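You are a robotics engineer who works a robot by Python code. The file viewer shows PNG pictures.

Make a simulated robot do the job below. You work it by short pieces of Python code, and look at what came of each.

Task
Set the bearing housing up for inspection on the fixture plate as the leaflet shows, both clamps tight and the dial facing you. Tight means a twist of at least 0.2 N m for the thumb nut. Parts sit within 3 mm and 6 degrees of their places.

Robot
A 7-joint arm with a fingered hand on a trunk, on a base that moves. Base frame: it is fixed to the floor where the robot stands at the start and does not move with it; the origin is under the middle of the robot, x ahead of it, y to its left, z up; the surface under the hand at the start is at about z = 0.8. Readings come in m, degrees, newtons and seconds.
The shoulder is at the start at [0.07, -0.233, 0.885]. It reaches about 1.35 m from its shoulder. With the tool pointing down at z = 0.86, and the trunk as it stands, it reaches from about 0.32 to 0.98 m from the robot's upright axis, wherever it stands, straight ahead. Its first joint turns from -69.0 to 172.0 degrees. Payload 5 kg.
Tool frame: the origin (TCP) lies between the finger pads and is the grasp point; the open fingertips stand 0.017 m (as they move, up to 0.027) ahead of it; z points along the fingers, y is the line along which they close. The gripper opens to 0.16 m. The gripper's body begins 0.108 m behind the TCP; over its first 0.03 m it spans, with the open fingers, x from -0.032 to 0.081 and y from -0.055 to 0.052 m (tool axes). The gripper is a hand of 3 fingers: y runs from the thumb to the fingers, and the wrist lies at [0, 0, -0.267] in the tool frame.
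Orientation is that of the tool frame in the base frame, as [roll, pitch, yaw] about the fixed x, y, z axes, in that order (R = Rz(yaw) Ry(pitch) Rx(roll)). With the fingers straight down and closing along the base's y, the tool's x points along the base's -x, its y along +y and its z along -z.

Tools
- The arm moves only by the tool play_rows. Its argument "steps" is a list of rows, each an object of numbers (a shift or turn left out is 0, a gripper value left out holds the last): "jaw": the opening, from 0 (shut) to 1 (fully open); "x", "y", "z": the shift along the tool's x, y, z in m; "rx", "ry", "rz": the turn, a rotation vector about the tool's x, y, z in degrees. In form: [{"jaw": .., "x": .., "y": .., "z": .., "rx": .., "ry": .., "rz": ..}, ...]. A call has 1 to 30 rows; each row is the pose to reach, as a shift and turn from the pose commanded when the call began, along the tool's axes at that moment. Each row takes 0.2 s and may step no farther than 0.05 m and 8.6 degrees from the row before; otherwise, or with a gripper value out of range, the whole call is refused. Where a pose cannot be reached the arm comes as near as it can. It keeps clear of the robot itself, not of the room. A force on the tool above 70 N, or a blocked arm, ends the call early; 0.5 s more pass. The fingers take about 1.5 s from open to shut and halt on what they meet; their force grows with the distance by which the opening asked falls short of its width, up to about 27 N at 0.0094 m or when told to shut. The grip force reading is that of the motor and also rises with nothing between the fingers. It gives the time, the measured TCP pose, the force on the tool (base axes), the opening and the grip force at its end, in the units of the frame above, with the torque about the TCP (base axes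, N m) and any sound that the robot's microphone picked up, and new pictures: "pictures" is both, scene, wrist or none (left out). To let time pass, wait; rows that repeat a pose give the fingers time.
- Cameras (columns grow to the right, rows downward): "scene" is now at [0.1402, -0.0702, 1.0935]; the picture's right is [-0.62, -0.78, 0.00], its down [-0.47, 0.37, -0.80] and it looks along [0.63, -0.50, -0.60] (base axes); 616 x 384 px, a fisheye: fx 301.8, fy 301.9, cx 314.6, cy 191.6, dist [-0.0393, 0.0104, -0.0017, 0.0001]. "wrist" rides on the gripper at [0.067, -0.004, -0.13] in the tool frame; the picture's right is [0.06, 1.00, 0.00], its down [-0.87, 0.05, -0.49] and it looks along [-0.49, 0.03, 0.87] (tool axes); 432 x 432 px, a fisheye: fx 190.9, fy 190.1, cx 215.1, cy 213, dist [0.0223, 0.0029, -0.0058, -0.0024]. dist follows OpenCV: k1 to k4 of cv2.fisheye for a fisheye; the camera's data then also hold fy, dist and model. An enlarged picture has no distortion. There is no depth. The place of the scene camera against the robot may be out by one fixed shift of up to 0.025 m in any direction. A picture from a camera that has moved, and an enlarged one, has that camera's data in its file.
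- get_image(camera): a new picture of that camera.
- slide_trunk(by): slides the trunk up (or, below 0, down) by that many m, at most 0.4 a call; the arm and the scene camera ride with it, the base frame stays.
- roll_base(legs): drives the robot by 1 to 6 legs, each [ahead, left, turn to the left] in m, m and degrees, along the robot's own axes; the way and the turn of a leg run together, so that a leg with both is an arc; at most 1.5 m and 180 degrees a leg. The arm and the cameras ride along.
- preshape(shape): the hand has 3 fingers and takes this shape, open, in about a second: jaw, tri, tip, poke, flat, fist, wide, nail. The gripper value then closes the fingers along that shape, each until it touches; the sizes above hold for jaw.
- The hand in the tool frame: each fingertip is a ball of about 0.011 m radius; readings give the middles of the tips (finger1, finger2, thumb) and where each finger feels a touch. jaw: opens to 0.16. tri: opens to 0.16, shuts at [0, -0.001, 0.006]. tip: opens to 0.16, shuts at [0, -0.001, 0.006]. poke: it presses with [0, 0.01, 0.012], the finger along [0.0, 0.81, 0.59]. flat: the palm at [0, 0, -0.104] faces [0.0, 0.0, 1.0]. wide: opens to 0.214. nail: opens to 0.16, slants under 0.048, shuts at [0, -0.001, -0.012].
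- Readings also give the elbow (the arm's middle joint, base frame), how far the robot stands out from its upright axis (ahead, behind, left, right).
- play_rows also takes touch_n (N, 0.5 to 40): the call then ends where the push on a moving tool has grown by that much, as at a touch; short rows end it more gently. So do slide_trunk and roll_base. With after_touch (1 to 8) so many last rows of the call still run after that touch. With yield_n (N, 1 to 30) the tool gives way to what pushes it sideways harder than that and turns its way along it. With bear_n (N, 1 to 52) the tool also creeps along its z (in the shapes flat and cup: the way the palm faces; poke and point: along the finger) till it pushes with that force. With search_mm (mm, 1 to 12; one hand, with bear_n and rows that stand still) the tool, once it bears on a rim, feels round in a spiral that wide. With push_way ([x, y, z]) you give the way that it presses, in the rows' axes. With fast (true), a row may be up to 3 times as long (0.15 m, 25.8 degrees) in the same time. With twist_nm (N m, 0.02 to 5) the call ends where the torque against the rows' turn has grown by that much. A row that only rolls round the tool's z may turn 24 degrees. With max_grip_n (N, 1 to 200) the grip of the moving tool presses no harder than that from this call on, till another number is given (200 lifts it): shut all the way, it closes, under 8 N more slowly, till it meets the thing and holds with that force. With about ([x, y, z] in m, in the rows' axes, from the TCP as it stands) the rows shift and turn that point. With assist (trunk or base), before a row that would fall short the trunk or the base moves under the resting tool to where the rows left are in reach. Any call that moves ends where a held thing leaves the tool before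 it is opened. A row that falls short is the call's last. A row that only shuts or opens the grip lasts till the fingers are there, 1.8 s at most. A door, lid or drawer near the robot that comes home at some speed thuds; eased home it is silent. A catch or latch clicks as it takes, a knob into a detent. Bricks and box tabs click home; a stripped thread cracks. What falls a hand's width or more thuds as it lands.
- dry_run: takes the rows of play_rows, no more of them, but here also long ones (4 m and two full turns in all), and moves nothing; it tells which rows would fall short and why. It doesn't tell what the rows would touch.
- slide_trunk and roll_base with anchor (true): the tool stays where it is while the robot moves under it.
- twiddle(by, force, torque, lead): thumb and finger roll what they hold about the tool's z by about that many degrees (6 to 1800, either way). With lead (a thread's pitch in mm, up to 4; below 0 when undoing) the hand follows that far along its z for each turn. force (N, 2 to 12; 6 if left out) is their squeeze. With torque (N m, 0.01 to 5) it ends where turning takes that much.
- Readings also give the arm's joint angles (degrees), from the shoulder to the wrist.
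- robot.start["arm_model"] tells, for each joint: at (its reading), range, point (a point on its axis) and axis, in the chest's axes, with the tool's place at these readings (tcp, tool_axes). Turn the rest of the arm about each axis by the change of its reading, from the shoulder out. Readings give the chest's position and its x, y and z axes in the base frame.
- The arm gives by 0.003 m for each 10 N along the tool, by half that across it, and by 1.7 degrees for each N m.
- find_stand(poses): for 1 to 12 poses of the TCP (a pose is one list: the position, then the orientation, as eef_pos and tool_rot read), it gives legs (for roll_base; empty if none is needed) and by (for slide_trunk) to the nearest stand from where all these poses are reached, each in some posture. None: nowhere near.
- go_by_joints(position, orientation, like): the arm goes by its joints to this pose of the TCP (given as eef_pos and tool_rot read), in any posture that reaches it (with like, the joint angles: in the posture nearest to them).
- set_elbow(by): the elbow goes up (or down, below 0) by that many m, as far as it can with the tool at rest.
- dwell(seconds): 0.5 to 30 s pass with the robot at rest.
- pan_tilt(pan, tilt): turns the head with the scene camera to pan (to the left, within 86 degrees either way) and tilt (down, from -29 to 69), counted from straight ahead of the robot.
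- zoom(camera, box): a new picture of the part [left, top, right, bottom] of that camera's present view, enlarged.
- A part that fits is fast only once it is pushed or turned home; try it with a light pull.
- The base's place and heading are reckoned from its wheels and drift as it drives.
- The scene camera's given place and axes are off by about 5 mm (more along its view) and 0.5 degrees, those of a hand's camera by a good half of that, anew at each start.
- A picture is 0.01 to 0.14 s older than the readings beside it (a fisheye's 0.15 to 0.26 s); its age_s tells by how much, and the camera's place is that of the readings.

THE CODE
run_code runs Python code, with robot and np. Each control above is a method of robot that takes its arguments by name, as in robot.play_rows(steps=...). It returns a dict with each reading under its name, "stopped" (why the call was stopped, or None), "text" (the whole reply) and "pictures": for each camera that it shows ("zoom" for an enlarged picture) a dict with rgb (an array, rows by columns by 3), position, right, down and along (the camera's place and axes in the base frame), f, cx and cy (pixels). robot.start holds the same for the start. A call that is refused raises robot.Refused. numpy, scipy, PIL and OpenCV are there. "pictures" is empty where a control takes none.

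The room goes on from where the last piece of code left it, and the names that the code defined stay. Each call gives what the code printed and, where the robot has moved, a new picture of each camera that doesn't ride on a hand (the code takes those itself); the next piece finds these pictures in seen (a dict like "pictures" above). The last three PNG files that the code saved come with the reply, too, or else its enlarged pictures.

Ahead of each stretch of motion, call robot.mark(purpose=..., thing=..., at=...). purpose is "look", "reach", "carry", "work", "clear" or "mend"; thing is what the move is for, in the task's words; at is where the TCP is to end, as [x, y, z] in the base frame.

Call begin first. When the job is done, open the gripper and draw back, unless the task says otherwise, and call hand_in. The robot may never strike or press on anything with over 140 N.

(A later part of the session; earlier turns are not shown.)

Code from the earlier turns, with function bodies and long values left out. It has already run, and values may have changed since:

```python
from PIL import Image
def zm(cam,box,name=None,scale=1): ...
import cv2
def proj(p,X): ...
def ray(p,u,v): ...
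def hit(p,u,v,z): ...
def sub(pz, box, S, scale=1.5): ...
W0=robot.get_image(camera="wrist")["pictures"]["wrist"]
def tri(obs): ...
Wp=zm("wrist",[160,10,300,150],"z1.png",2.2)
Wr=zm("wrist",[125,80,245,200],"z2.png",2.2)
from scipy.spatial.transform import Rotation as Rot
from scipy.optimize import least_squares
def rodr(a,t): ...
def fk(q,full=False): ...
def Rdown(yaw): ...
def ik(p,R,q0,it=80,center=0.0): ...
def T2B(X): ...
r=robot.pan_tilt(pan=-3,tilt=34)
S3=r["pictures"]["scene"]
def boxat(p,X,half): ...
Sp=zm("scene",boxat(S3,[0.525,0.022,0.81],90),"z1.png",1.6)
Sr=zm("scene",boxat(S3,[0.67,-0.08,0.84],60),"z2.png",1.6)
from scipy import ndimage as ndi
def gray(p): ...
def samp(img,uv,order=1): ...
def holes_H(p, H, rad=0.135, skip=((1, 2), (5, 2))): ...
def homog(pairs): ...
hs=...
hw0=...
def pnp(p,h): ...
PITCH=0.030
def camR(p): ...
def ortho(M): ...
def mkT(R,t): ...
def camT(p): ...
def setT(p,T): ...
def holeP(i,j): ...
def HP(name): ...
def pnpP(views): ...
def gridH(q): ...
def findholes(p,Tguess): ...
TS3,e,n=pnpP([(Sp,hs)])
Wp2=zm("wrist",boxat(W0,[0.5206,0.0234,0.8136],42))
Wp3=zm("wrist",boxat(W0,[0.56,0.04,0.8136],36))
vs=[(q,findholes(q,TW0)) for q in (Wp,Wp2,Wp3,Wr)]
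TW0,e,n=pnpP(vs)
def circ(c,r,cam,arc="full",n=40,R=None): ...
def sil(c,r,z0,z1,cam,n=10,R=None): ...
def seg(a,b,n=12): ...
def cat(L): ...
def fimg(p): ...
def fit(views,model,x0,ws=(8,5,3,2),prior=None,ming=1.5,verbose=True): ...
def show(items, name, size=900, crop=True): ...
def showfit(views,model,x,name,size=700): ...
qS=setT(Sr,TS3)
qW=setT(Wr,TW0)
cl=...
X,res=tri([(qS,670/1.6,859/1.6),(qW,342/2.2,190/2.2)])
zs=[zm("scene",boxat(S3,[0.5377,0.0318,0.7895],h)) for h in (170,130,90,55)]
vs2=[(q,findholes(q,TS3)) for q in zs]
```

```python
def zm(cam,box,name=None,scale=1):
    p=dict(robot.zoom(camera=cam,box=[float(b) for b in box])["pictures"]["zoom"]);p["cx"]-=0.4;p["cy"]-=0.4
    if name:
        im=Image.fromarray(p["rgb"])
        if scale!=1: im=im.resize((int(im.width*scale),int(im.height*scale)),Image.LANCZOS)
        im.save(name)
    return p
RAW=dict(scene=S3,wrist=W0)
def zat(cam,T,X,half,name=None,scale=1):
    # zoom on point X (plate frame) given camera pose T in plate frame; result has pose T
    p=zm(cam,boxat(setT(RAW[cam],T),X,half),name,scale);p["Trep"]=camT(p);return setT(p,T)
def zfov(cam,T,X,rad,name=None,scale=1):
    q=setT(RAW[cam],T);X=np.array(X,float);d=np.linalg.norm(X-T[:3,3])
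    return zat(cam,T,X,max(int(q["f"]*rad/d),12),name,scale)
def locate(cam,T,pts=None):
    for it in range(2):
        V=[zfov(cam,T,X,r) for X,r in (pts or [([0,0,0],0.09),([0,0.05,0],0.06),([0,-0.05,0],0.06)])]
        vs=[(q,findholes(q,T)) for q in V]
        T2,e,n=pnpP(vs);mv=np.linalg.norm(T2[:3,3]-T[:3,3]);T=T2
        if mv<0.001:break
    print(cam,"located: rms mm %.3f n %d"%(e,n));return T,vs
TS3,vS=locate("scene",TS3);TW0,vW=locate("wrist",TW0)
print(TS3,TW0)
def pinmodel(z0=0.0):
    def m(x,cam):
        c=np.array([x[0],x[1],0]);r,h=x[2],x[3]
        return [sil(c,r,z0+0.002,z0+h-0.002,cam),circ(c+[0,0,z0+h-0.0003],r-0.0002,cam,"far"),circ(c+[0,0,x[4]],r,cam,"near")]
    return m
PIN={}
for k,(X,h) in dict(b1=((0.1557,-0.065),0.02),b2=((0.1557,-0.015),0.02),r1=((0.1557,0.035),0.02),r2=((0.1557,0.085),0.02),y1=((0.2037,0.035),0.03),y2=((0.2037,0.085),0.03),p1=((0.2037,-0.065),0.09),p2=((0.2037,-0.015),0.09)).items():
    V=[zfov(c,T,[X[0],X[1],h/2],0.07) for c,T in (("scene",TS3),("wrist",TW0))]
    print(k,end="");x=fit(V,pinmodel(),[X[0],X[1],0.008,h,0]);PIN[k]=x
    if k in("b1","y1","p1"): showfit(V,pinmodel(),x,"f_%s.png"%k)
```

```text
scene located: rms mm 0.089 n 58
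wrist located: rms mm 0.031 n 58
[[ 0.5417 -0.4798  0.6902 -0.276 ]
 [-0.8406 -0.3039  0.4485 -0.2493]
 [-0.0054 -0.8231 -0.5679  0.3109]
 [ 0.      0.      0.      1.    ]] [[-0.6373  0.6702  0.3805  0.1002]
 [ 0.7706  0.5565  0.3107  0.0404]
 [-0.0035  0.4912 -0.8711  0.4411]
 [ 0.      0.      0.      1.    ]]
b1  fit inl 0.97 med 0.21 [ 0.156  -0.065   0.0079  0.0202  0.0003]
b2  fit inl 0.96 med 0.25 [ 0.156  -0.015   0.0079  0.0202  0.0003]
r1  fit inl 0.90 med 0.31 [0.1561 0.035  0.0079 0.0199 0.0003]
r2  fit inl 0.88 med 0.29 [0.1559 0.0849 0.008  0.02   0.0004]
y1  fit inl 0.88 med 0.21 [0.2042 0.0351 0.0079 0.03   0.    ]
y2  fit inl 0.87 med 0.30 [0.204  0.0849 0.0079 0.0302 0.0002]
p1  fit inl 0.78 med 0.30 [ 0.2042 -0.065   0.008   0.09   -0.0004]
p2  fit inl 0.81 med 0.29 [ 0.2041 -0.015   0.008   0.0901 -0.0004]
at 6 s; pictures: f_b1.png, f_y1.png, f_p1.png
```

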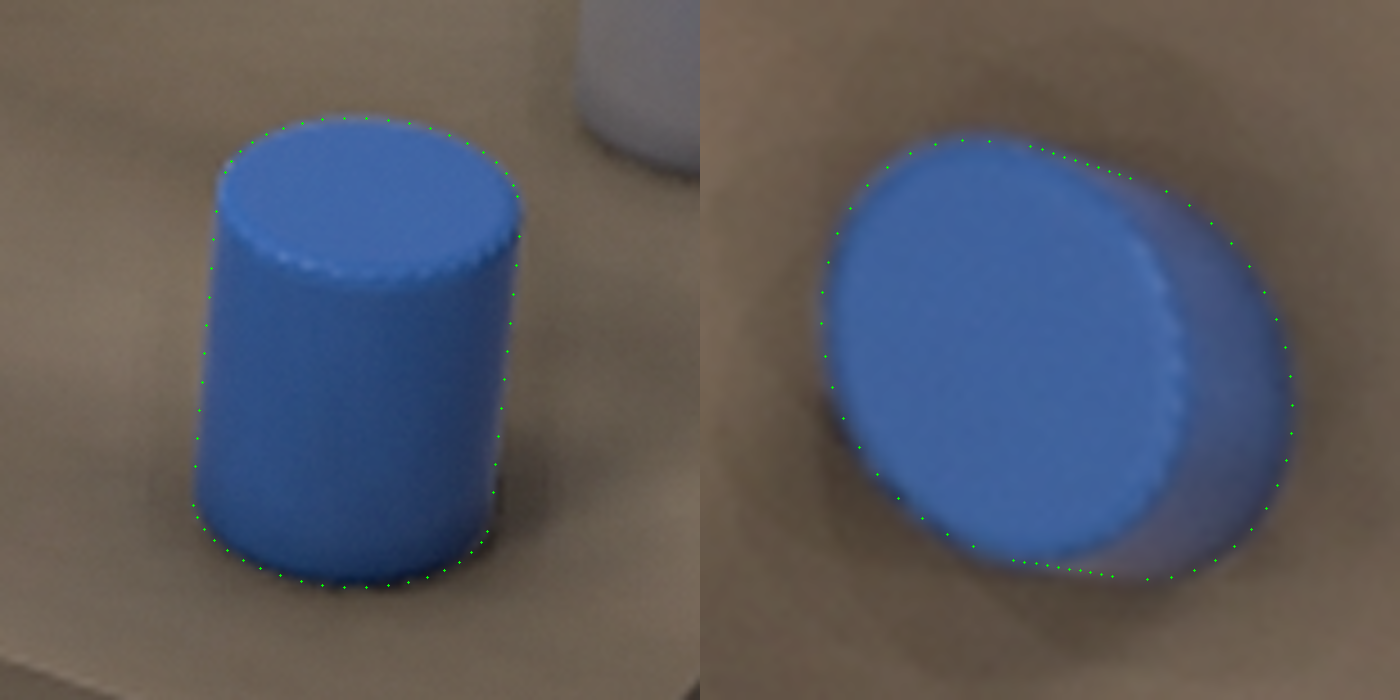

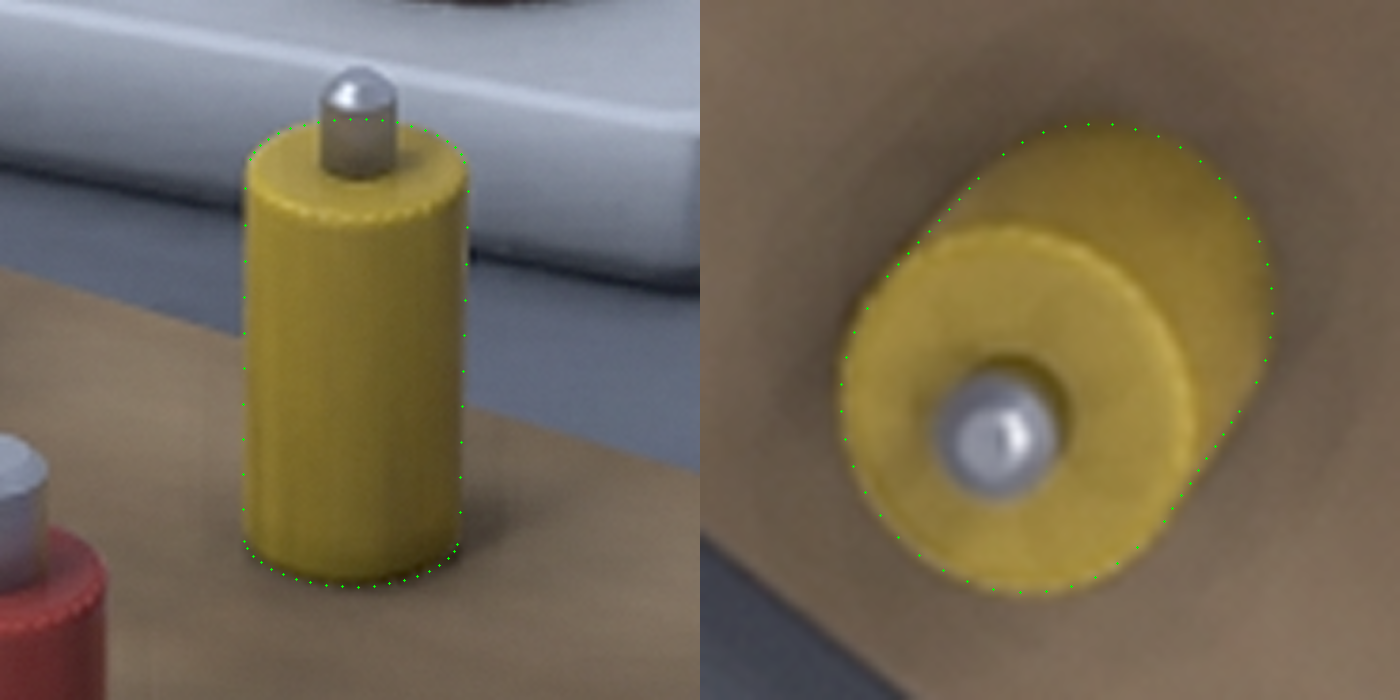

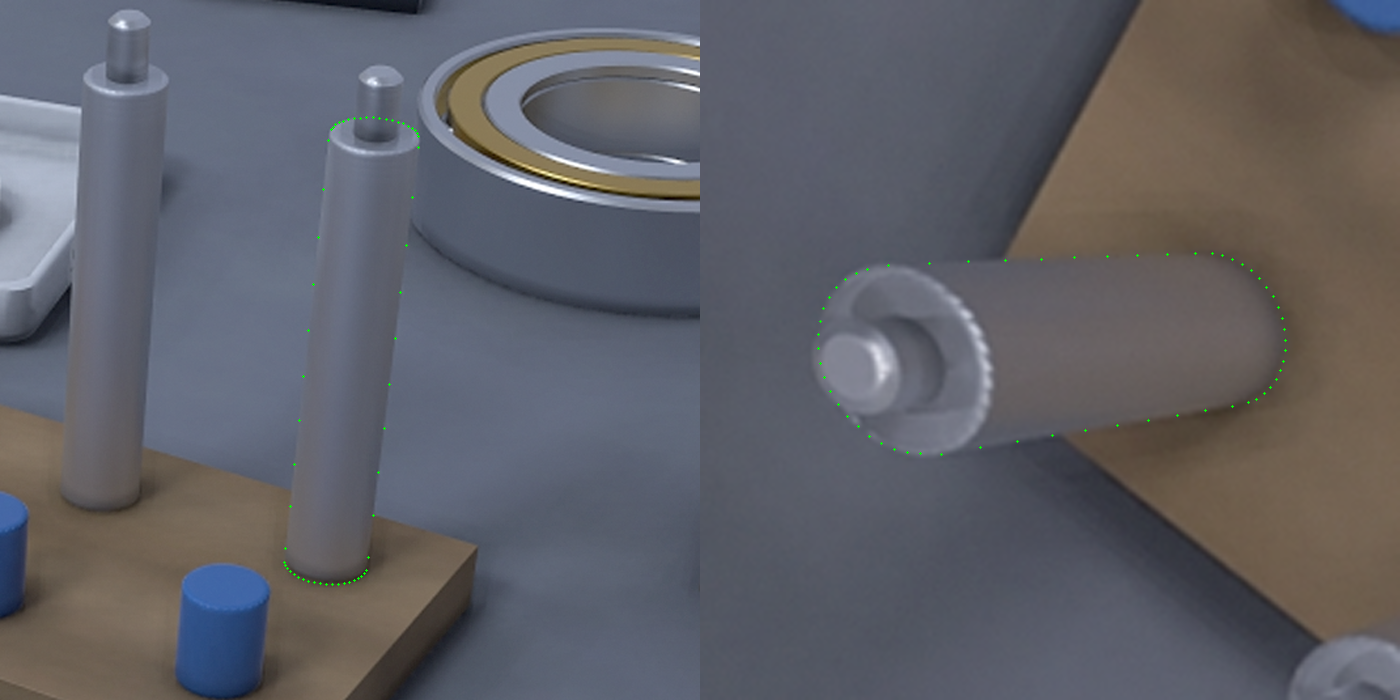

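```python
print(robot.get_image(camera="wrist").keys())
from scipy.spatial.transform import Slerp
inv=np.linalg.inv
st=r
def toolB(s=None):
    s=s or st
    return mkT(Rot.from_euler('xyz',s["tool_rot"],degrees=True).as_matrix(),s["eef_pos"])
TCn=inv(toolB())@vW[0][0]["Trep"];print(TCn)
TC=TCn.copy()
TBP=vW[0][0]["Trep"]@inv(TW0);print(TBP,Rot.from_matrix(TBP[:3,:3]).as_euler('xyz',degrees=True))
OBS=[dict(stand=0,Trep=vW[0][0]["Trep"],T=TW0,tool=toolB(),w=1.0)]
yawBP=np.degrees(np.arctan2(TBP[1,0],TBP[0,0]))
TBP=mkT(Rot.from_euler('z',yawBP,degrees=True).as_matrix(),TBP[:3,3])
def pose(p,psi): return mkT(Rdown(psi),p)
def toolP(s=None): return inv(TBP)@toolB(s)
def psiof(T): return np.degrees(np.arctan2(-T[1,0],-T[0,0]))
def P2B(X): return (TBP@np.r_[X,1])[:3]
def mark(purpose,thing,X): robot.mark(purpose=purpose,thing=thing,at=[round(float(v),4) for v in P2B(X)])
def rowof(T0,T,jaw=None):
    D=inv(T0)@T;rv=Rot.from_matrix(D[:3,:3]).as_rotvec(degrees=True)
    d=dict(x=D[0,3],y=D[1,3],z=D[2,3],rx=rv[0],ry=rv[1],rz=rv[2]);d={k:round(float(v),5) for k,v in d.items()}
    if jaw is not None:d["jaw"]=round(float(jaw),4)
    return d
def path(T0,T1,via=(),blend=0.03,v=0.04,w=7.5,dpsi=None,turn=(0.0,1.0),vend=0.008,vstart=0.012):
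    # smooth path of poses (plate frame) through via points with rounded corners
    K=[T0[:3,3]]+[np.array(a,float) for a in via]+[T1[:3,3]];pts=[K[0]]
    for i in range(1,len(K)-1):
        a,b,c=K[i-1],K[i],K[i+1];la=np.linalg.norm(a-b);lc=np.linalg.norm(c-b)
        if la<1e-6 or lc<1e-6: continue
        p0=b+(a-b)/la*min(blend,la/2);p2=b+(c-b)/lc*min(blend,lc/2)
        for t in np.linspace(0,1,12): pts.append((1-t)**2*p0+2*t*(1-t)*b+t*t*p2)
    pts.append(K[-1]);pts=np.array(pts);s=np.r_[0,np.cumsum(np.linalg.norm(np.diff(pts,axis=0),axis=1))]
    L=s[-1];u=np.linspace(0,1,601);Pp=np.array([np.interp(u*L,s,pts[:,k]) for k in range(3)]).T
    if dpsi is None: dpsi=(psiof(T1)-psiof(T0)+180)%360-180
    Rz=lambda a:Rot.from_euler('z',a,degrees=True).as_matrix()
    rest=Rot.from_matrix((Rz(dpsi)@T0[:3,:3]).T@T1[:3,:3]).as_rotvec()
    f=np.clip((u-turn[0])/(turn[1]-turn[0]),0,1);f=0.6*f+0.4*f*f*(3-2*f)
    ang=abs(dpsi)+np.degrees(np.linalg.norm(rest))
    vv=np.minimum(v,np.minimum(np.sqrt(vstart**2+2*0.012*u*L),np.sqrt(vend**2+2*0.009*(1-u)*L)))
    dt=np.maximum(L/600/vv[1:],np.diff(f)*ang/w);t=np.r_[0,np.cumsum(dt)];n=max(int(np.ceil(t[-1])),1)
    out=[]
    for k in range(1,n+1):
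        uu=np.interp(k/n*t[-1],t,u);ff=np.interp(uu,u,f)
        out.append(mkT(Rz(dpsi*ff)@T0[:3,:3]@Rot.from_rotvec(rest*ff).as_matrix(),[np.interp(uu,u,Pp[:,j]) for j in range(3)]))
    return out
def brief(s):
    T=toolP(s);tilt=np.degrees(T[:2,2])
    print("t %.1f P"%s["time"],T[:3,3],"psi %.1f"%psiof(T),"tilt",tilt.round(2),"F",(TBP[:3,:3].T@s["ft_force"]).round(1),"M",(TBP[:3,:3].T@s["wrist_torque"]).round(2),"w",s["gripper_width"],"grip",s["finger_force"],"q",np.round(s["joint angles"]).astype(int),"STOP:" ,s["stopped"])
    known=("time","eef_pos","tool_rot","ft_force","wrist_torque","gripper_width","finger_force","shape","fingertips","joint angles","elbow","trunk travel","robot x","stands out","chest","head pan")
    ex=[l for l in s["text"].split("\n") if not l.startswith(known)]
    if ex: print("   ",ex)
def play(Ts,jaw=None,T0=None,dry=False,**kw):
    global st
    T0=toolP() if T0 is None else T0
    jaws=jaw if isinstance(jaw,(list,np.ndarray)) else [jaw]*len(Ts)
    for a in range(0,len(Ts),30):
        rows=[rowof(T0,T,j) for T,j in zip(Ts[a:a+30],jaws[a:a+30])]
        if dry: print(len(rows),robot.dry_run(steps=rows)["text"]);return
        st=robot.play_rows(steps=rows,**kw);brief(st)
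        if st["stopped"]:break
        T0=Ts[min(a+29,len(Ts)-1)]
    return st
print(toolP())
Ts=path(toolP(),pose([0.156,-0.015,0.13],0));play(Ts,0.2,dry=True)
```

```text
dict_keys(['stopped', 'text', 'taken', 'pictures'])
[[ 0.0617 -0.8693 -0.4904  0.0662]
 [ 0.9981  0.0532  0.0312 -0.0044]
 [-0.001  -0.4914  0.871  -0.129 ]
 [ 0.      0.      0.      1.    ]]
[[ 0.8085  0.5886  0.0018  0.5215]
 [-0.5885  0.8084 -0.0045  0.0242]
 [-0.0041  0.0026  1.      0.8145]
 [ 0.      0.      0.      1.    ]] [  0.1485   0.2368 -36.0544]
[[-0.8085 -0.5886 -0.0014  0.1528]
 [-0.5886  0.8085 -0.001   0.0817]
 [ 0.0017  0.     -1.      0.3117]
 [ 0.      0.      0.      1.    ]]
8 every row is in reach
fingertips at the last pose, as now bent (base frame): [[0.68, 0.004, 0.938], [0.704, -0.014, 0.938], [0.585, -0.152, 0.94]]
at 6 s; pictures: scene
```

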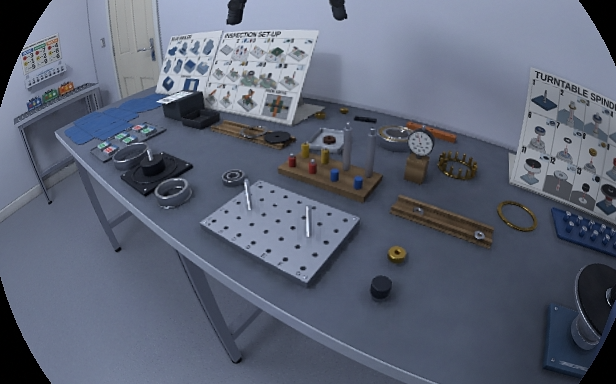

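```python
mark("reach","blue pin",[0.156,-0.0185,0.021])
Ts=path(toolP(),pose([0.156,-0.0185,0.115],0),via=[[0.156,-0.0185,0.17]],blend=0.05)
play(Ts,0.15);print(st["fingertips"])
def wristT():
    return inv(TBP)@toolB()@TC
def lookW(pts=None,rec=True,w=1.0):
    T,vs=locate("wrist",wristT(),pts)
    if rec: OBS.append(dict(stand=STAND,Trep=vs[0][0]["Trep"],T=T,tool=toolB(),w=w))
    D=T@inv(TC);E=toolP()
    print("tool by camera - by reading: mm",(D[:3,3]-E[:3,3])*1000,"deg",Rot.from_matrix(D[:3,:3]@E[:3,:3].T).as_rotvec(degrees=True).round(2))
    return T
STAND=0
W=robot.get_image(camera="wrist")["pictures"]["wrist"]
Image.fromarray(W["rgb"]).resize((864,864),Image.LANCZOS).save("w.png")
zfov("scene",TS3,[0.156,-0.0185,0.14],0.14,"z1.png",1.5);
```

```text
t 8.5 P [ 0.1549 -0.0175  0.117 ] psi -0.2 tilt [ 0.1 -0.2] F [-0.4  0.5 -0.6] M [-0.01  0.01  0.02] w 0.0241 grip 0.0 q [ 148   24 -119  109  -72   48  115] STOP: None
    ["joints allow a turn about the tool's z of: [60.0, -300.0]"]
[[0.0145, 0.0213, 0.006], [-0.0145, 0.0216, 0.0059], [0.0006, -0.0238, 0.0048]]
at 9 s; pictures: scene, w.png, z1.png
```

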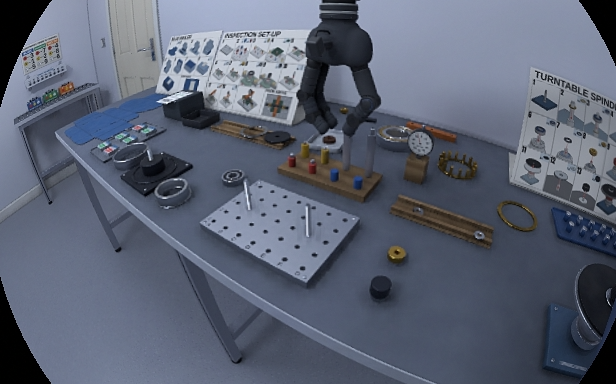

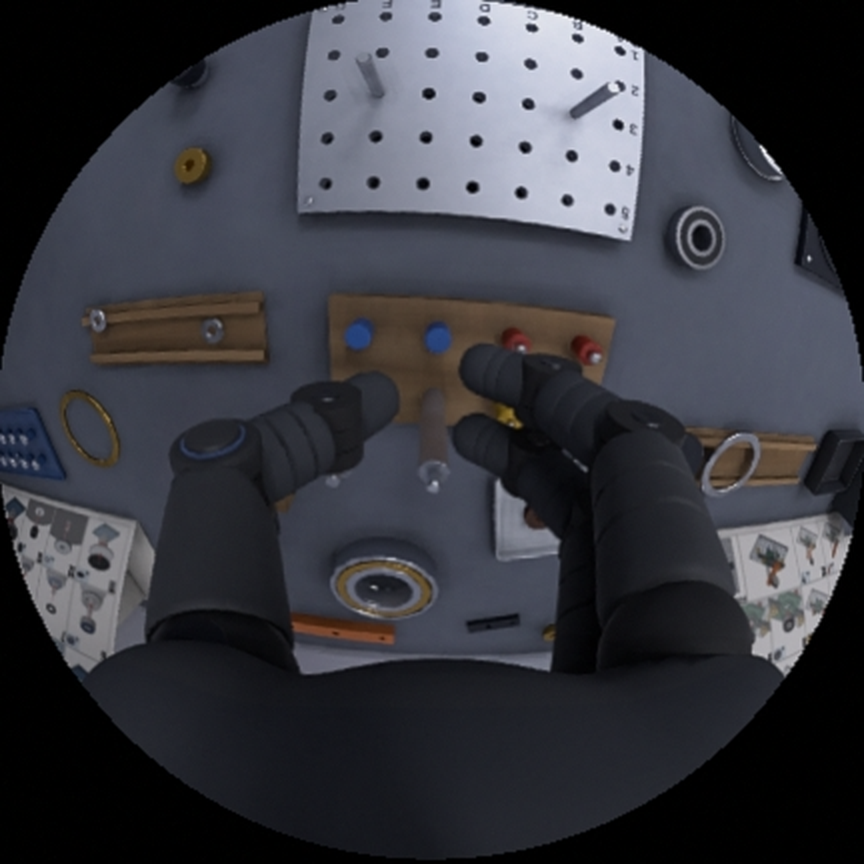

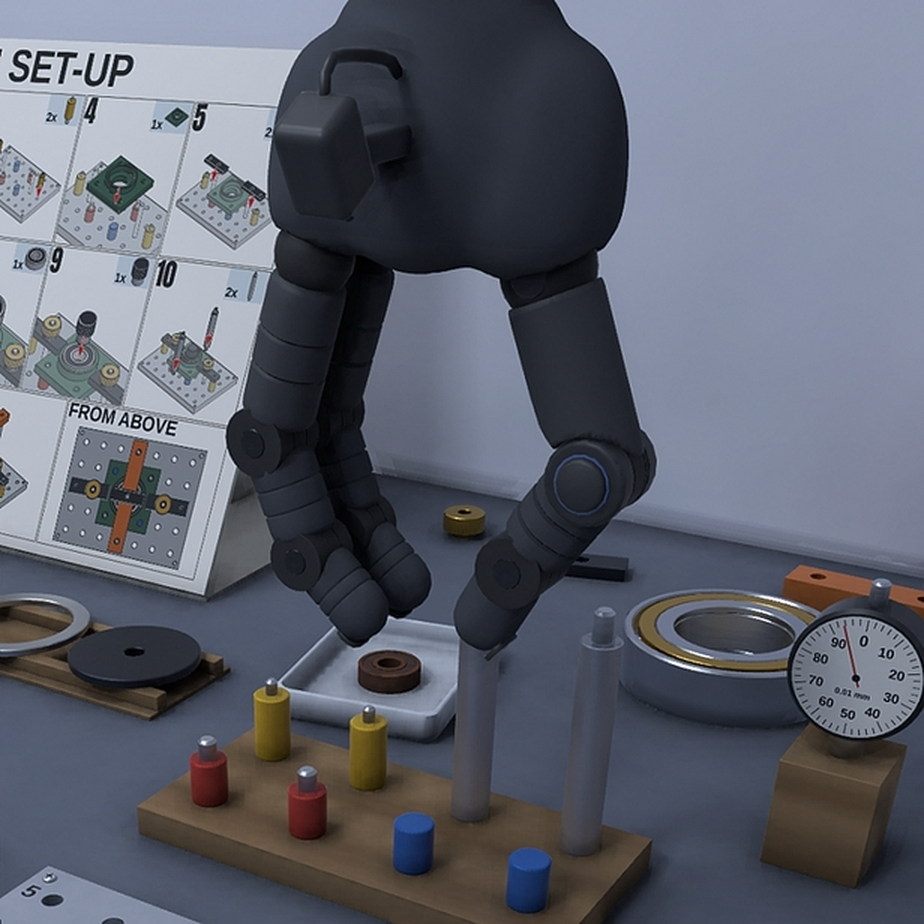

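```python
print(inv(TBP)@camT(W)@inv(TCn))
TW=lookW([([0.045,0,0],0.05),([0.045,0.06,0],0.05),([0.045,-0.06,0],0.05),([0.0,0,0],0.05)])
TS3b,_=locate("scene",TS3);print((TS3b-TS3)[:3])
a=zfov("scene",TS3b,[0.156,-0.0185,0.15],0.09,"z1.png",1.6)
b=zat("wrist",TW,[0.156,-0.0185,0.125],100,"z2.png",2.2)
```

```text
[[-1.      0.003   0.0021  0.1546]
 [ 0.003   1.     -0.002  -0.0177]
 [-0.0021 -0.002  -1.      0.118 ]
 [ 0.      0.      0.      1.    ]]
wrist located: rms mm 0.010 n 41
tool by camera - by reading: mm [-0.1959 -1.7924 -0.4977] deg [-0.23 -0.12  0.05]
scene located: rms mm 0.091 n 59
[[ 0.0008 -0.0003 -0.0009  0.0009]
 [ 0.0006  0.0002  0.0012 -0.0009]
 [-0.0012  0.0001 -0.0001 -0.0002]]
at 9 s; pictures: z1.png, z2.png
```

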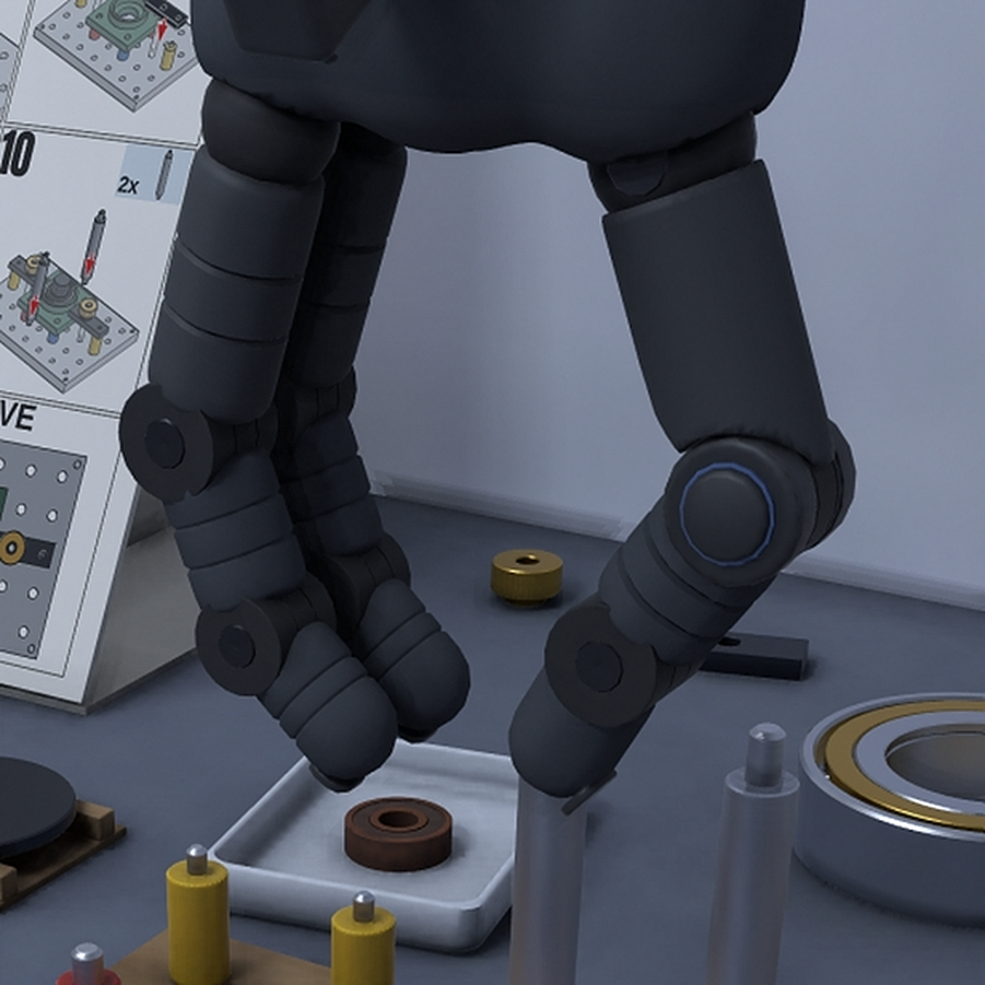

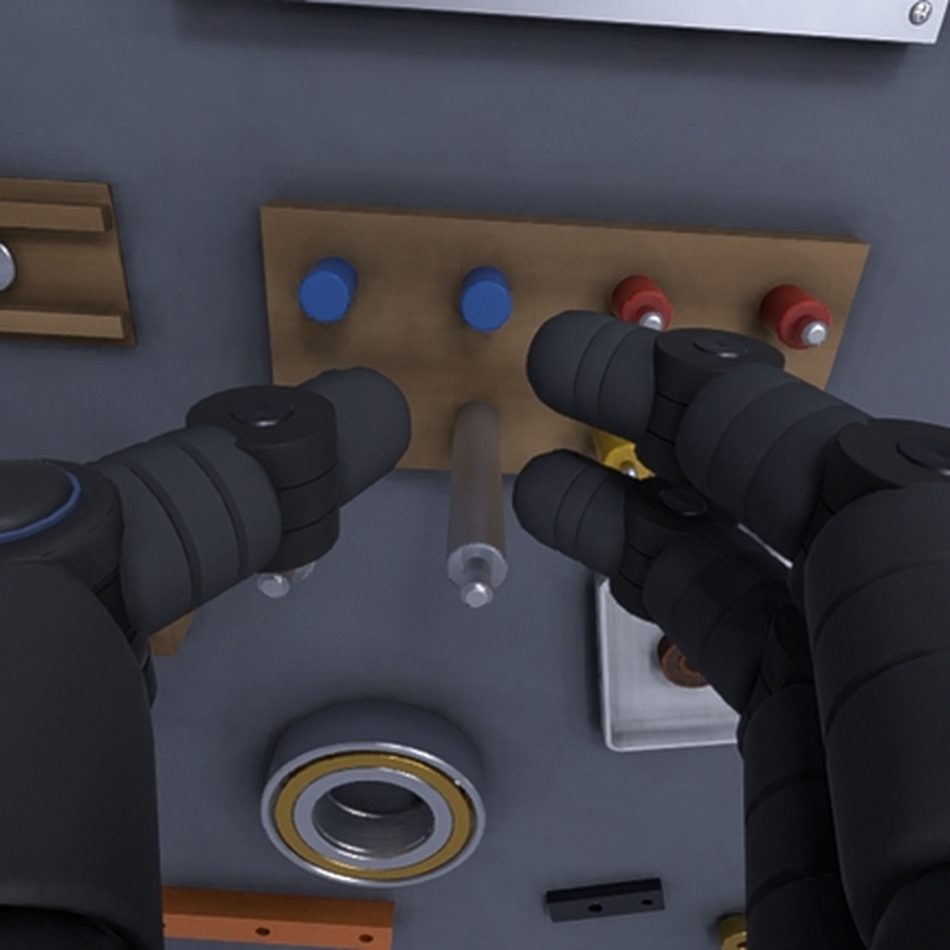

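```python
TS3=TS3b
Tt=TW@inv(TC)
def inTool(X,T=None): return (inv(Tt if T is None else T)@np.r_[X,1])[:3]
for nm,(pa,pb) in dict(f1d=((235,645),(720,350)),f1m=((164,442),(935,452)),thd=((600,667),(260,412)),thm=((722,515),(20,492))).items():
    X,res=tri([(a,pa[0]/1.6,pa[1]/1.6),(b,pb[0]/2.2,pb[1]/2.2)]);print(nm,inTool(X),np.array(res))
def sph(c,r,cam,dv,half=70,n=20):
    c=np.array(c,float);d=c-cam;D=np.linalg.norm(d);d/=D
    e1=dv-d*(dv@d);e1/=np.linalg.norm(e1);e2=np.cross(d,e1)
    an=np.radians(np.linspace(-half,half,n));rr=r*np.sqrt(1-(r/D)**2)
    return c-d*r*r/D+rr*(np.cos(an)[:,None]*e1+np.sin(an)[:,None]*e2),-np.sin(an)[:,None]*e1+np.cos(an)[:,None]*e2
ft=np.array(st["fingertips"])
def tipmodel(x,cam):
    out=[]
    for k in range(3):
        c=(Tt@np.r_[ft[k]+x[:3],1])[:3];dv=Tt[:3,:3]@np.array([0,-1 if k<2 else 1,0.35])
        out.append(sph(c,x[3],cam,dv,60))
    return out
V=[zfov("scene",TS3,Tt[:3,3],0.05),zfov("wrist",TW,Tt[:3,3],0.045)]
x=fit(V,tipmodel,[0,0,0,0.011],ws=(14,8,5,3,2));showfit(V,tipmodel,x,"z1.png",800)
```

```text
f1d [ 0.0263  0.0402 -0.0114] [0.0002 0.0002]
f1m [ 0.0285  0.0541 -0.0505] [0.0003 0.0003]
thd [ 0.0132 -0.0352 -0.0175] [0.0002 0.0002]
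thm [ 0.0152 -0.0575 -0.0502] [0.0008 0.0008]
  fit inl 0.48 med 0.99 [ 0.0011  0.0003 -0.0012  0.012 ]
at 9 s; pictures: z1.png
```

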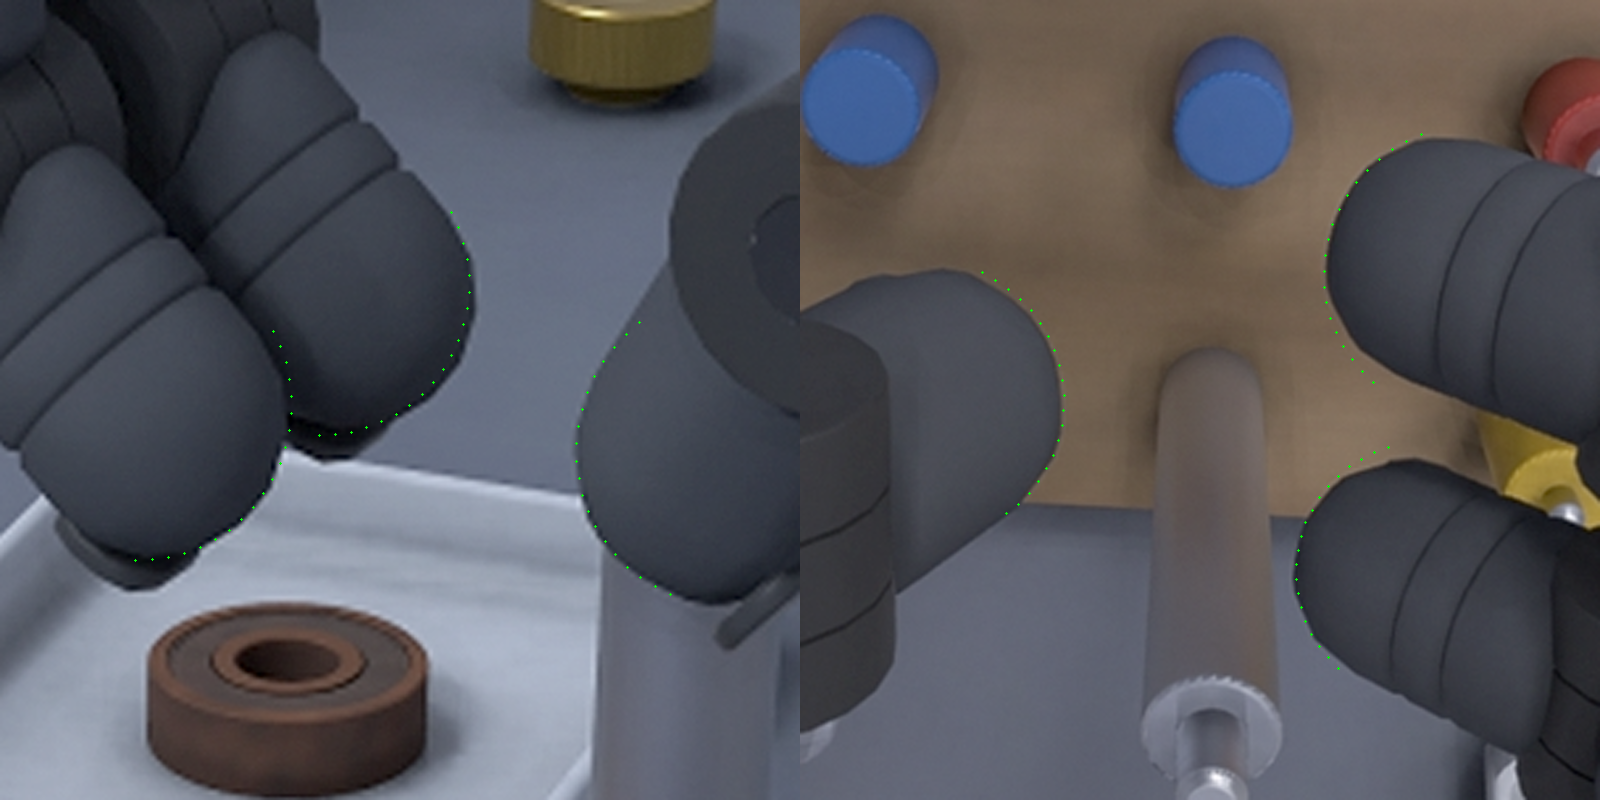

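```python
def vec2T(x): return mkT(Rot.from_rotvec(x[3:6]).as_matrix(),x[:3])
def T2vec(T): return np.r_[T[:3,3],Rot.from_matrix(T[:3,:3]).as_rotvec()]
TCspec=TCn.copy();TCspec[:3,3]=[0.067,-0.004,-0.13]
TIPOBS=[(inv(TW)@Tt@np.r_[np.array([0,0,0.006])+x[:3],1])[:3]]  # tool point (0,0,.006) in camera frame
TBPs={0:TBP.copy()}
def calib(use="tool",apply=True,verbose=True):
    global TC,TBP
    stands=sorted(set(o["stand"] for o in OBS))
    def unpack(x):
        tc=TCspec@vec2T(x[:6]);d={s:TBPs[s]@vec2T(x[6+6*i:12+6*i]) for i,s in enumerate(stands)};return tc,d
    def errs(x):
        tc,d=unpack(x);E=[]
        for o in OBS:
            A=d[o["stand"]]@o["T"]@inv(tc);B=o["tool"] if use=="tool" else o["Trep"]@inv(TCspec)
            E.append(np.r_[A[:3,3]-B[:3,3],Rot.from_matrix(A[:3,:3]@B[:3,:3].T).as_rotvec()])
        return np.array(E)
    def f(x):
        tc,d=unpack(x);E=errs(x);w=np.array([o["w"] for o in OBS])[:,None]
        r=[(E/np.r_[[0.0005]*3,[0.002]*3]*w).ravel(),x[:3]/0.003,x[3:6]/0.005]
        for s in stands: r.append(d[s][:2,2]/0.002)
        for c in TIPOBS: r.append(((tc@np.r_[c,1])[:3]-[0,0,0.006])/0.0006)
        return np.concatenate(r)
    s=least_squares(f,np.zeros(6+6*len(stands)),loss='soft_l1',f_scale=2);tc,d=unpack(s.x);E=errs(s.x)
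    if verbose:
        print(use,"cam in tool",tc[:3,3],"rot",np.degrees(s.x[3:6]).round(2),"plate",d[STAND][:3,3],Rot.from_matrix(d[STAND][:3,:3]).as_euler('xyz',degrees=True).round(2))
        print(np.c_[E[-8:,:3]*1000,np.degrees(E[-8:,3:])].round(2))
    if apply: TC=tc;TBPs.update(d);TBP=d[STAND]
calib("rep",False);calib("tool")
Tnow=TW@inv(TC);print(Tnow,toolP())
Ts=path(Tnow,pose([0.156,-0.0185,0.048],0),v=0.025)
play(Ts,0.14,T0=Tnow)
TW=lookW([([0.06,0,0],0.04),([0.05,0.05,0],0.04),([0.05,-0.05,0],0.04)]);print(TW@inv(TC))
```

```text
rep cam in tool [ 0.0649 -0.0038 -0.1278] rot [-0.05 -0.3   0.05] plate [0.5243 0.0237 0.8131] [  0.03   0.05 -36.25]
[[-0.02  0.58  1.01  0.02 -0.02 -0.  ]
 [ 0.02 -0.58 -1.01 -0.04  0.04 -0.03]]
tool cam in tool [ 0.0648 -0.0042 -0.1278] rot [-0.07 -0.19  0.01] plate [0.524  0.0241 0.8136] [  0.07   0.05 -36.19]
[[ 0.19  0.69  0.52 -0.02 -0.02 -0.03]
 [-0.19 -0.69 -0.52  0.    0.01  0.02]]
[[-1.      0.0017  0.0025  0.153 ]
 [ 0.0016  1.     -0.0048 -0.0191]
 [-0.0025 -0.0048 -1.      0.1175]
 [ 0.      0.      0.      1.    ]] [[-1.      0.0019  0.0027  0.1528]
 [ 0.0019  1.     -0.0047 -0.0184]
 [-0.0027 -0.0047 -1.      0.1181]
 [ 0.      0.      0.      1.    ]]
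t 9.8 P [ 0.1554 -0.0179  0.0478] psi 0.3 tilt [-0.15  0.13] F [ 0.3  0.1 -0.3] M [-0.01  0.   -0.  ] w 0.0228 grip 0.0 q [ 143   26 -119  113  -68   42  119] STOP: None
    ["joints allow a turn about the tool's z of: [50.0, -300.0]"]
wrist located: rms mm 0.010 n 18
tool by camera - by reading: mm [-1.4956  0.5593  0.9932] deg [-0.21  0.1   0.02]
[[-1.     -0.0054 -0.0044  0.1539]
 [-0.0053  1.     -0.0014 -0.0174]
 [ 0.0044 -0.0014 -1.      0.0488]
 [ 0.      0.      0.      1.    ]]
at 10 s; pictures: scene, 089_zoom.png, 090_zoom.png, 091_zoom.png
```

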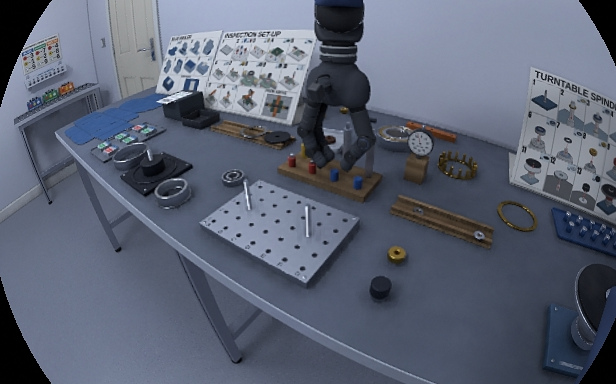

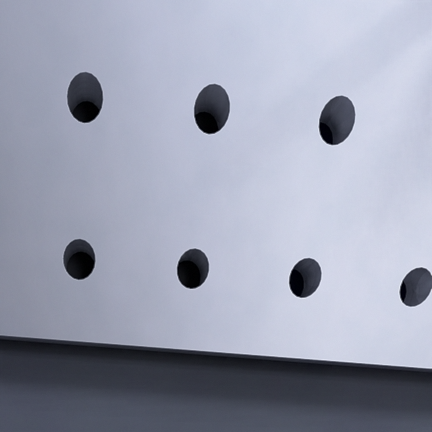

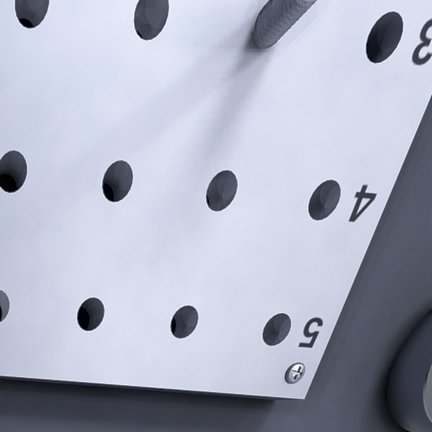

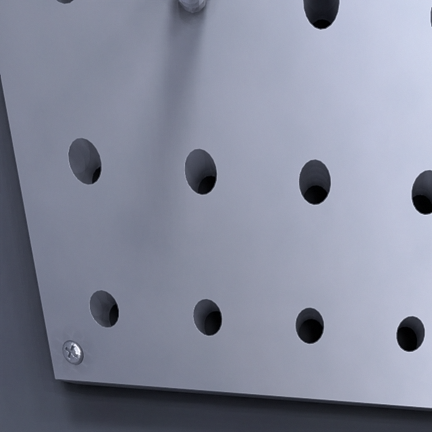

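```python
Tnow=TW@inv(TC)
Ts=path(Tnow,pose([0.156,-0.0185,0.0215],0),via=[[0.156,-0.0185,0.04]],v=0.012,blend=0.005)
play(Ts,0.13,T0=Tnow,touch_n=4)
TW=lookW([([0.06,0,0],0.04),([0.06,0.05,0],0.04),([0.06,-0.05,0],0.04)]);print(TW@inv(TC))
TS3,_=locate("scene",TS3)
V=[zfov("scene",TS3,[0.156,-0.015,0.02],0.06),zfov("wrist",TW,[0.156,-0.015,0.02],0.035)]
P=cat(pinmodel()(PIN["b2"],TS3[:3,3]))[0];P2=cat(pinmodel()(PIN["b2"],TW[:3,3]))[0]
show([(V[0],P),(V[1],P2)],"z1.png",800,crop=False)
```

```text
t 11.2 P [ 0.1578 -0.0197  0.0196] psi -0.2 tilt [0.05 0.43] F [-0.5  0.8  0.7] M [-0.   -0.01 -0.01] w 0.022 grip 0.1 q [ 142   26 -119  115  -67   39  121] STOP: None
    ["joints allow a turn about the tool's z of: [50.0, -300.0]"]
wrist located: rms mm 0.016 n 21
tool by camera - by reading: mm [-1.6832  1.6169  5.7605] deg [-0.11 -0.13  0.05]
[[-1.      0.0028  0.0031  0.1561]
 [ 0.0029  1.      0.0056 -0.0181]
 [-0.0031  0.0057 -1.      0.0253]
 [ 0.      0.      0.      1.    ]]
scene located: rms mm 0.093 n 59
at 11 s; pictures: scene, z1.png
```

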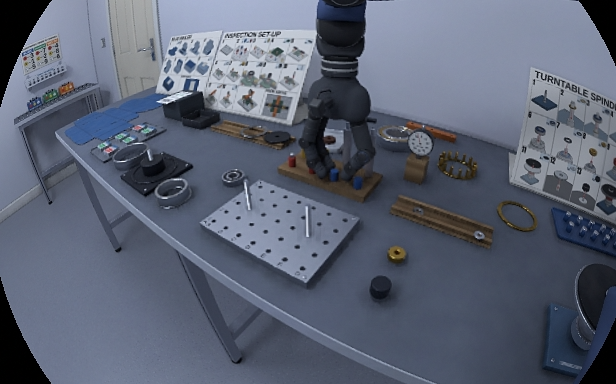

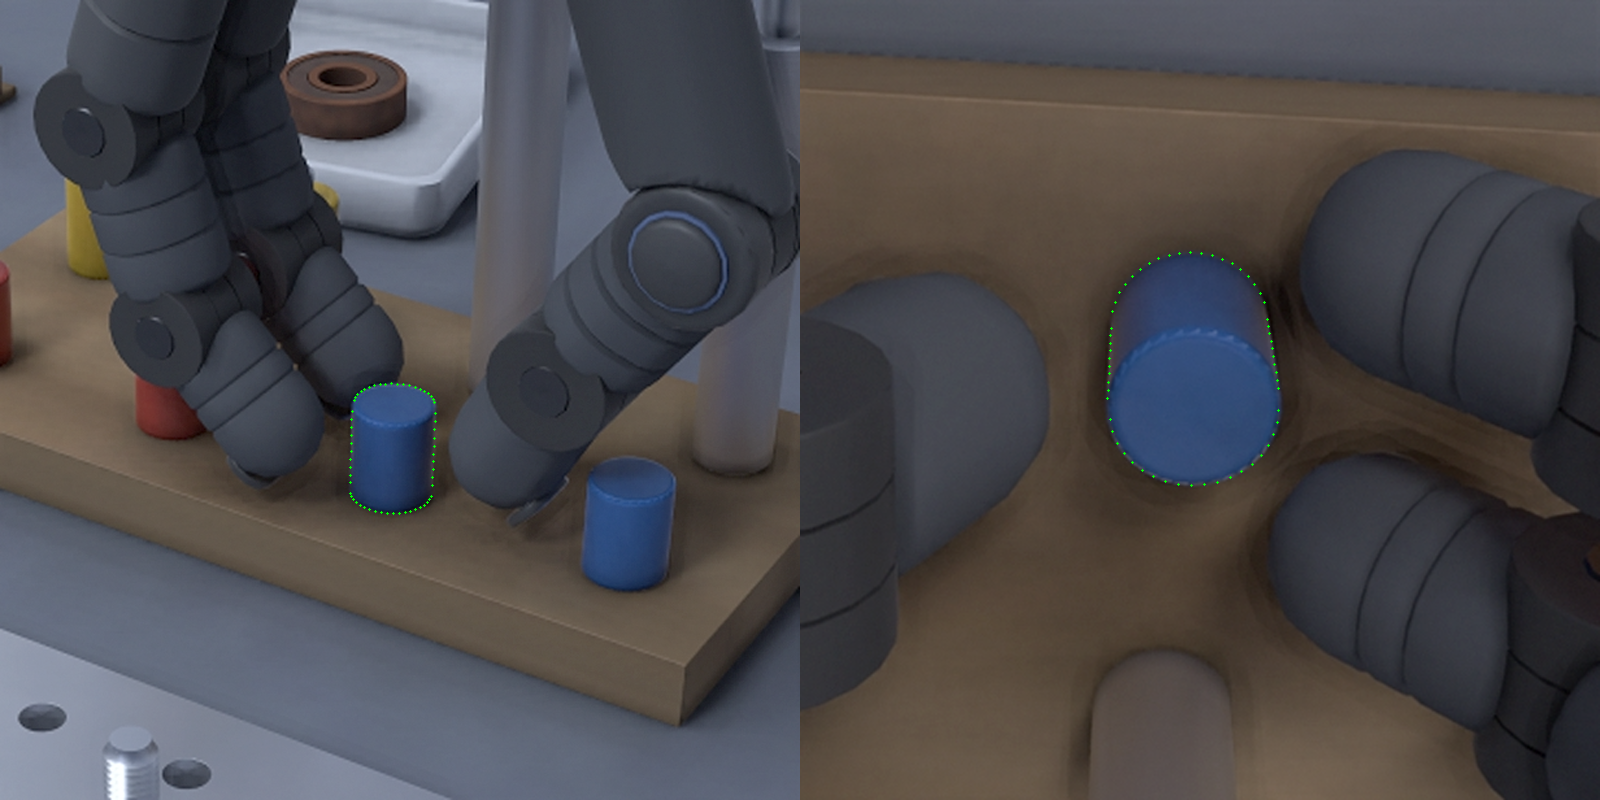

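```python
g=robot.get_image(camera="wrist");print(g["text"],g["taken"]);p=g["pictures"]["wrist"];print(p["age_s"],(inv(TBP)@camT(p)@inv(TCspec))[:3,3])
OBS.pop()
TW=lookW([([0.06,0,0],0.04),([0.06,0.05,0],0.04),([0.06,-0.05,0],0.04)],rec=False);print(TW@inv(TC))
print(st["text"])
for o in OBS: print((inv(TBP)@o["Trep"]@inv(TCspec))[:3,3],(inv(TBP)@o["tool"])[:3,3],(o["T"]@inv(TC))[:3,3])
show([(zfov("scene",TS3,[0.156,-0.015,0.02],0.06),None)],"z1.png",600)
```

```text
taken 
0.22 [ 0.158  -0.0187  0.0201]
wrist located: rms mm 0.016 n 21
tool by camera - by reading: mm [-1.683   1.6164  5.7602] deg [-0.11 -0.13  0.05]
[[-1.      0.0028  0.0031  0.1561]
 [ 0.0029  1.      0.0056 -0.0181]
 [-0.0031  0.0057 -1.      0.0253]
 [ 0.      0.      0.      1.    ]]
time: 11.2
eef_pos: [0.6397, -0.085, 0.833]
tool_rot: [179.5, 0.0, 143.6]
ft_force: [0.1, 0.9, 0.7]
wrist_torque: [-0.01, -0.01, -0.01]
gripper_width: 0.022
finger_force: 0.1
shape: jaw
fingertips: [[0.0145, 0.0213, 0.006], [-0.0145, 0.0216, 0.0059], [0.0004, -0.024, 0.0055]]
joint angles: [141.6, 26.4, -119.4, 115.1, -66.9, 38.8, 121.3]
elbow: [0.4046, -0.454, 1.278]
joints allow a turn about the tool's z of: [50.0, -300.0]
trunk travel left (down, up): [-0.275, 0.665]
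robot x, y, heading: [-0.0018, 0.0001, -0.2]
stands out: [0.705, 0.28, 0.28, 0.55]
chest position: [0.0027, -0.0025, 0.8835]
chest axes: [[1.0, 0.0, -0.004], [0.0, 1.0, 0.0031], [0.004, -0.0031, 1.0]]
head pan, tilt: [-3.0, 34.1]
[0.1512 0.0812 0.3116] [0.1503 0.081  0.3126] [0.15   0.0817 0.3132]
[ 0.1533 -0.0189  0.1181] [ 0.1528 -0.0184  0.1181] [ 0.153  -0.0191  0.1175]
[ 0.1564 -0.0178  0.0478] [ 0.1554 -0.0179  0.0478] [ 0.1539 -0.0174  0.0488]
at 11 s; pictures: z1.png
```

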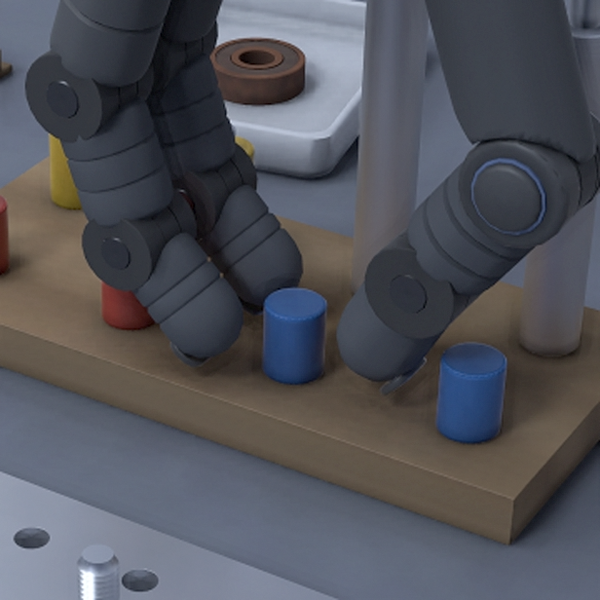

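```python
def grip(jaw,n=None,**kw):
    global st
    if n is not None: kw["max_grip_n"]=n
    st=robot.play_rows(steps=[dict(jaw=jaw)],**kw);brief(st);print("   tips",st["fingertips"])
def dwell(t=0.5):
    global st
    st=robot.dwell(seconds=t);brief(st)
grip(0,18)
RACKPTS=[([0.06,0,0],0.04),([0.06,0.05,0],0.04),([0.06,-0.05,0],0.04)]
TW=lookW(RACKPTS);print(TW@inv(TC))
TS3,_=locate("scene",TS3)
def tiltR(a,b): return Rot.from_rotvec([-b,a,0]).as_matrix()  # axis = (a,b,1)
def pin5(h,r=0.0079,z1=None):
    def m(x,cam):
        R=tiltR(x[3],x[4]);c=np.array(x[:3])
        return [sil(c,r,0.001,h-0.001,cam,R=R),circ(c+R@[0,0,h],r-0.0002,cam,"far",R=R),circ(c,r,cam,"near",R=R)]
    return m
V=[zfov("scene",TS3,[0.156,-0.015,0.01],0.06),zfov("wrist",TW,[0.156,-0.015,0.01],0.025)]
x=fit(V,pin5(0.02),[0.156,-0.015,0,0,0]);showfit(V,pin5(0.02),x,"z1.png")
print("pin base in tool",inTool(x[:3],TW@inv(TC)))
```

```text
t 12.5 P [ 0.1583 -0.0183  0.0197] psi -0.2 tilt [0.15 0.43] F [-0.5  0.1 -0.2] M [0.01 0.03 0.03] w 0.0027 grip 12.8 q [ 142   26 -119  115  -67   39  121] STOP: None
    ['mean force: [-0.13, -0.29, 0.22]', 'touch: [[0.0084, 0.0081, 0.0056], [-0.0073, 0.0063, 0.0053], [0.0009, -0.0027, 0.0058]]', "joints allow a turn about the tool's z of: [50.0, -300.0]"]
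   tips [[0.0147, 0.0123, 0.0057], [-0.0151, 0.0083, 0.0052], [0.0006, -0.0115, 0.0039]]
wrist located: rms mm 0.020 n 21
tool by camera - by reading: mm [-2.204   0.3895  1.7754] deg [-0.06 -0.    0.06]
[[-1.      0.0026  0.0027  0.1561]
 [ 0.0026  1.      0.0064 -0.0179]
 [-0.0027  0.0064 -1.      0.0215]
 [ 0.      0.      0.      1.    ]]
scene located: rms mm 0.092 n 59
  fit inl 0.53 med 0.66 [ 0.1561 -0.0145  0.0004  0.0198  0.023 ]
pin base in tool [0.0001 0.0032 0.0211]
at 13 s; pictures: scene, z1.png
```

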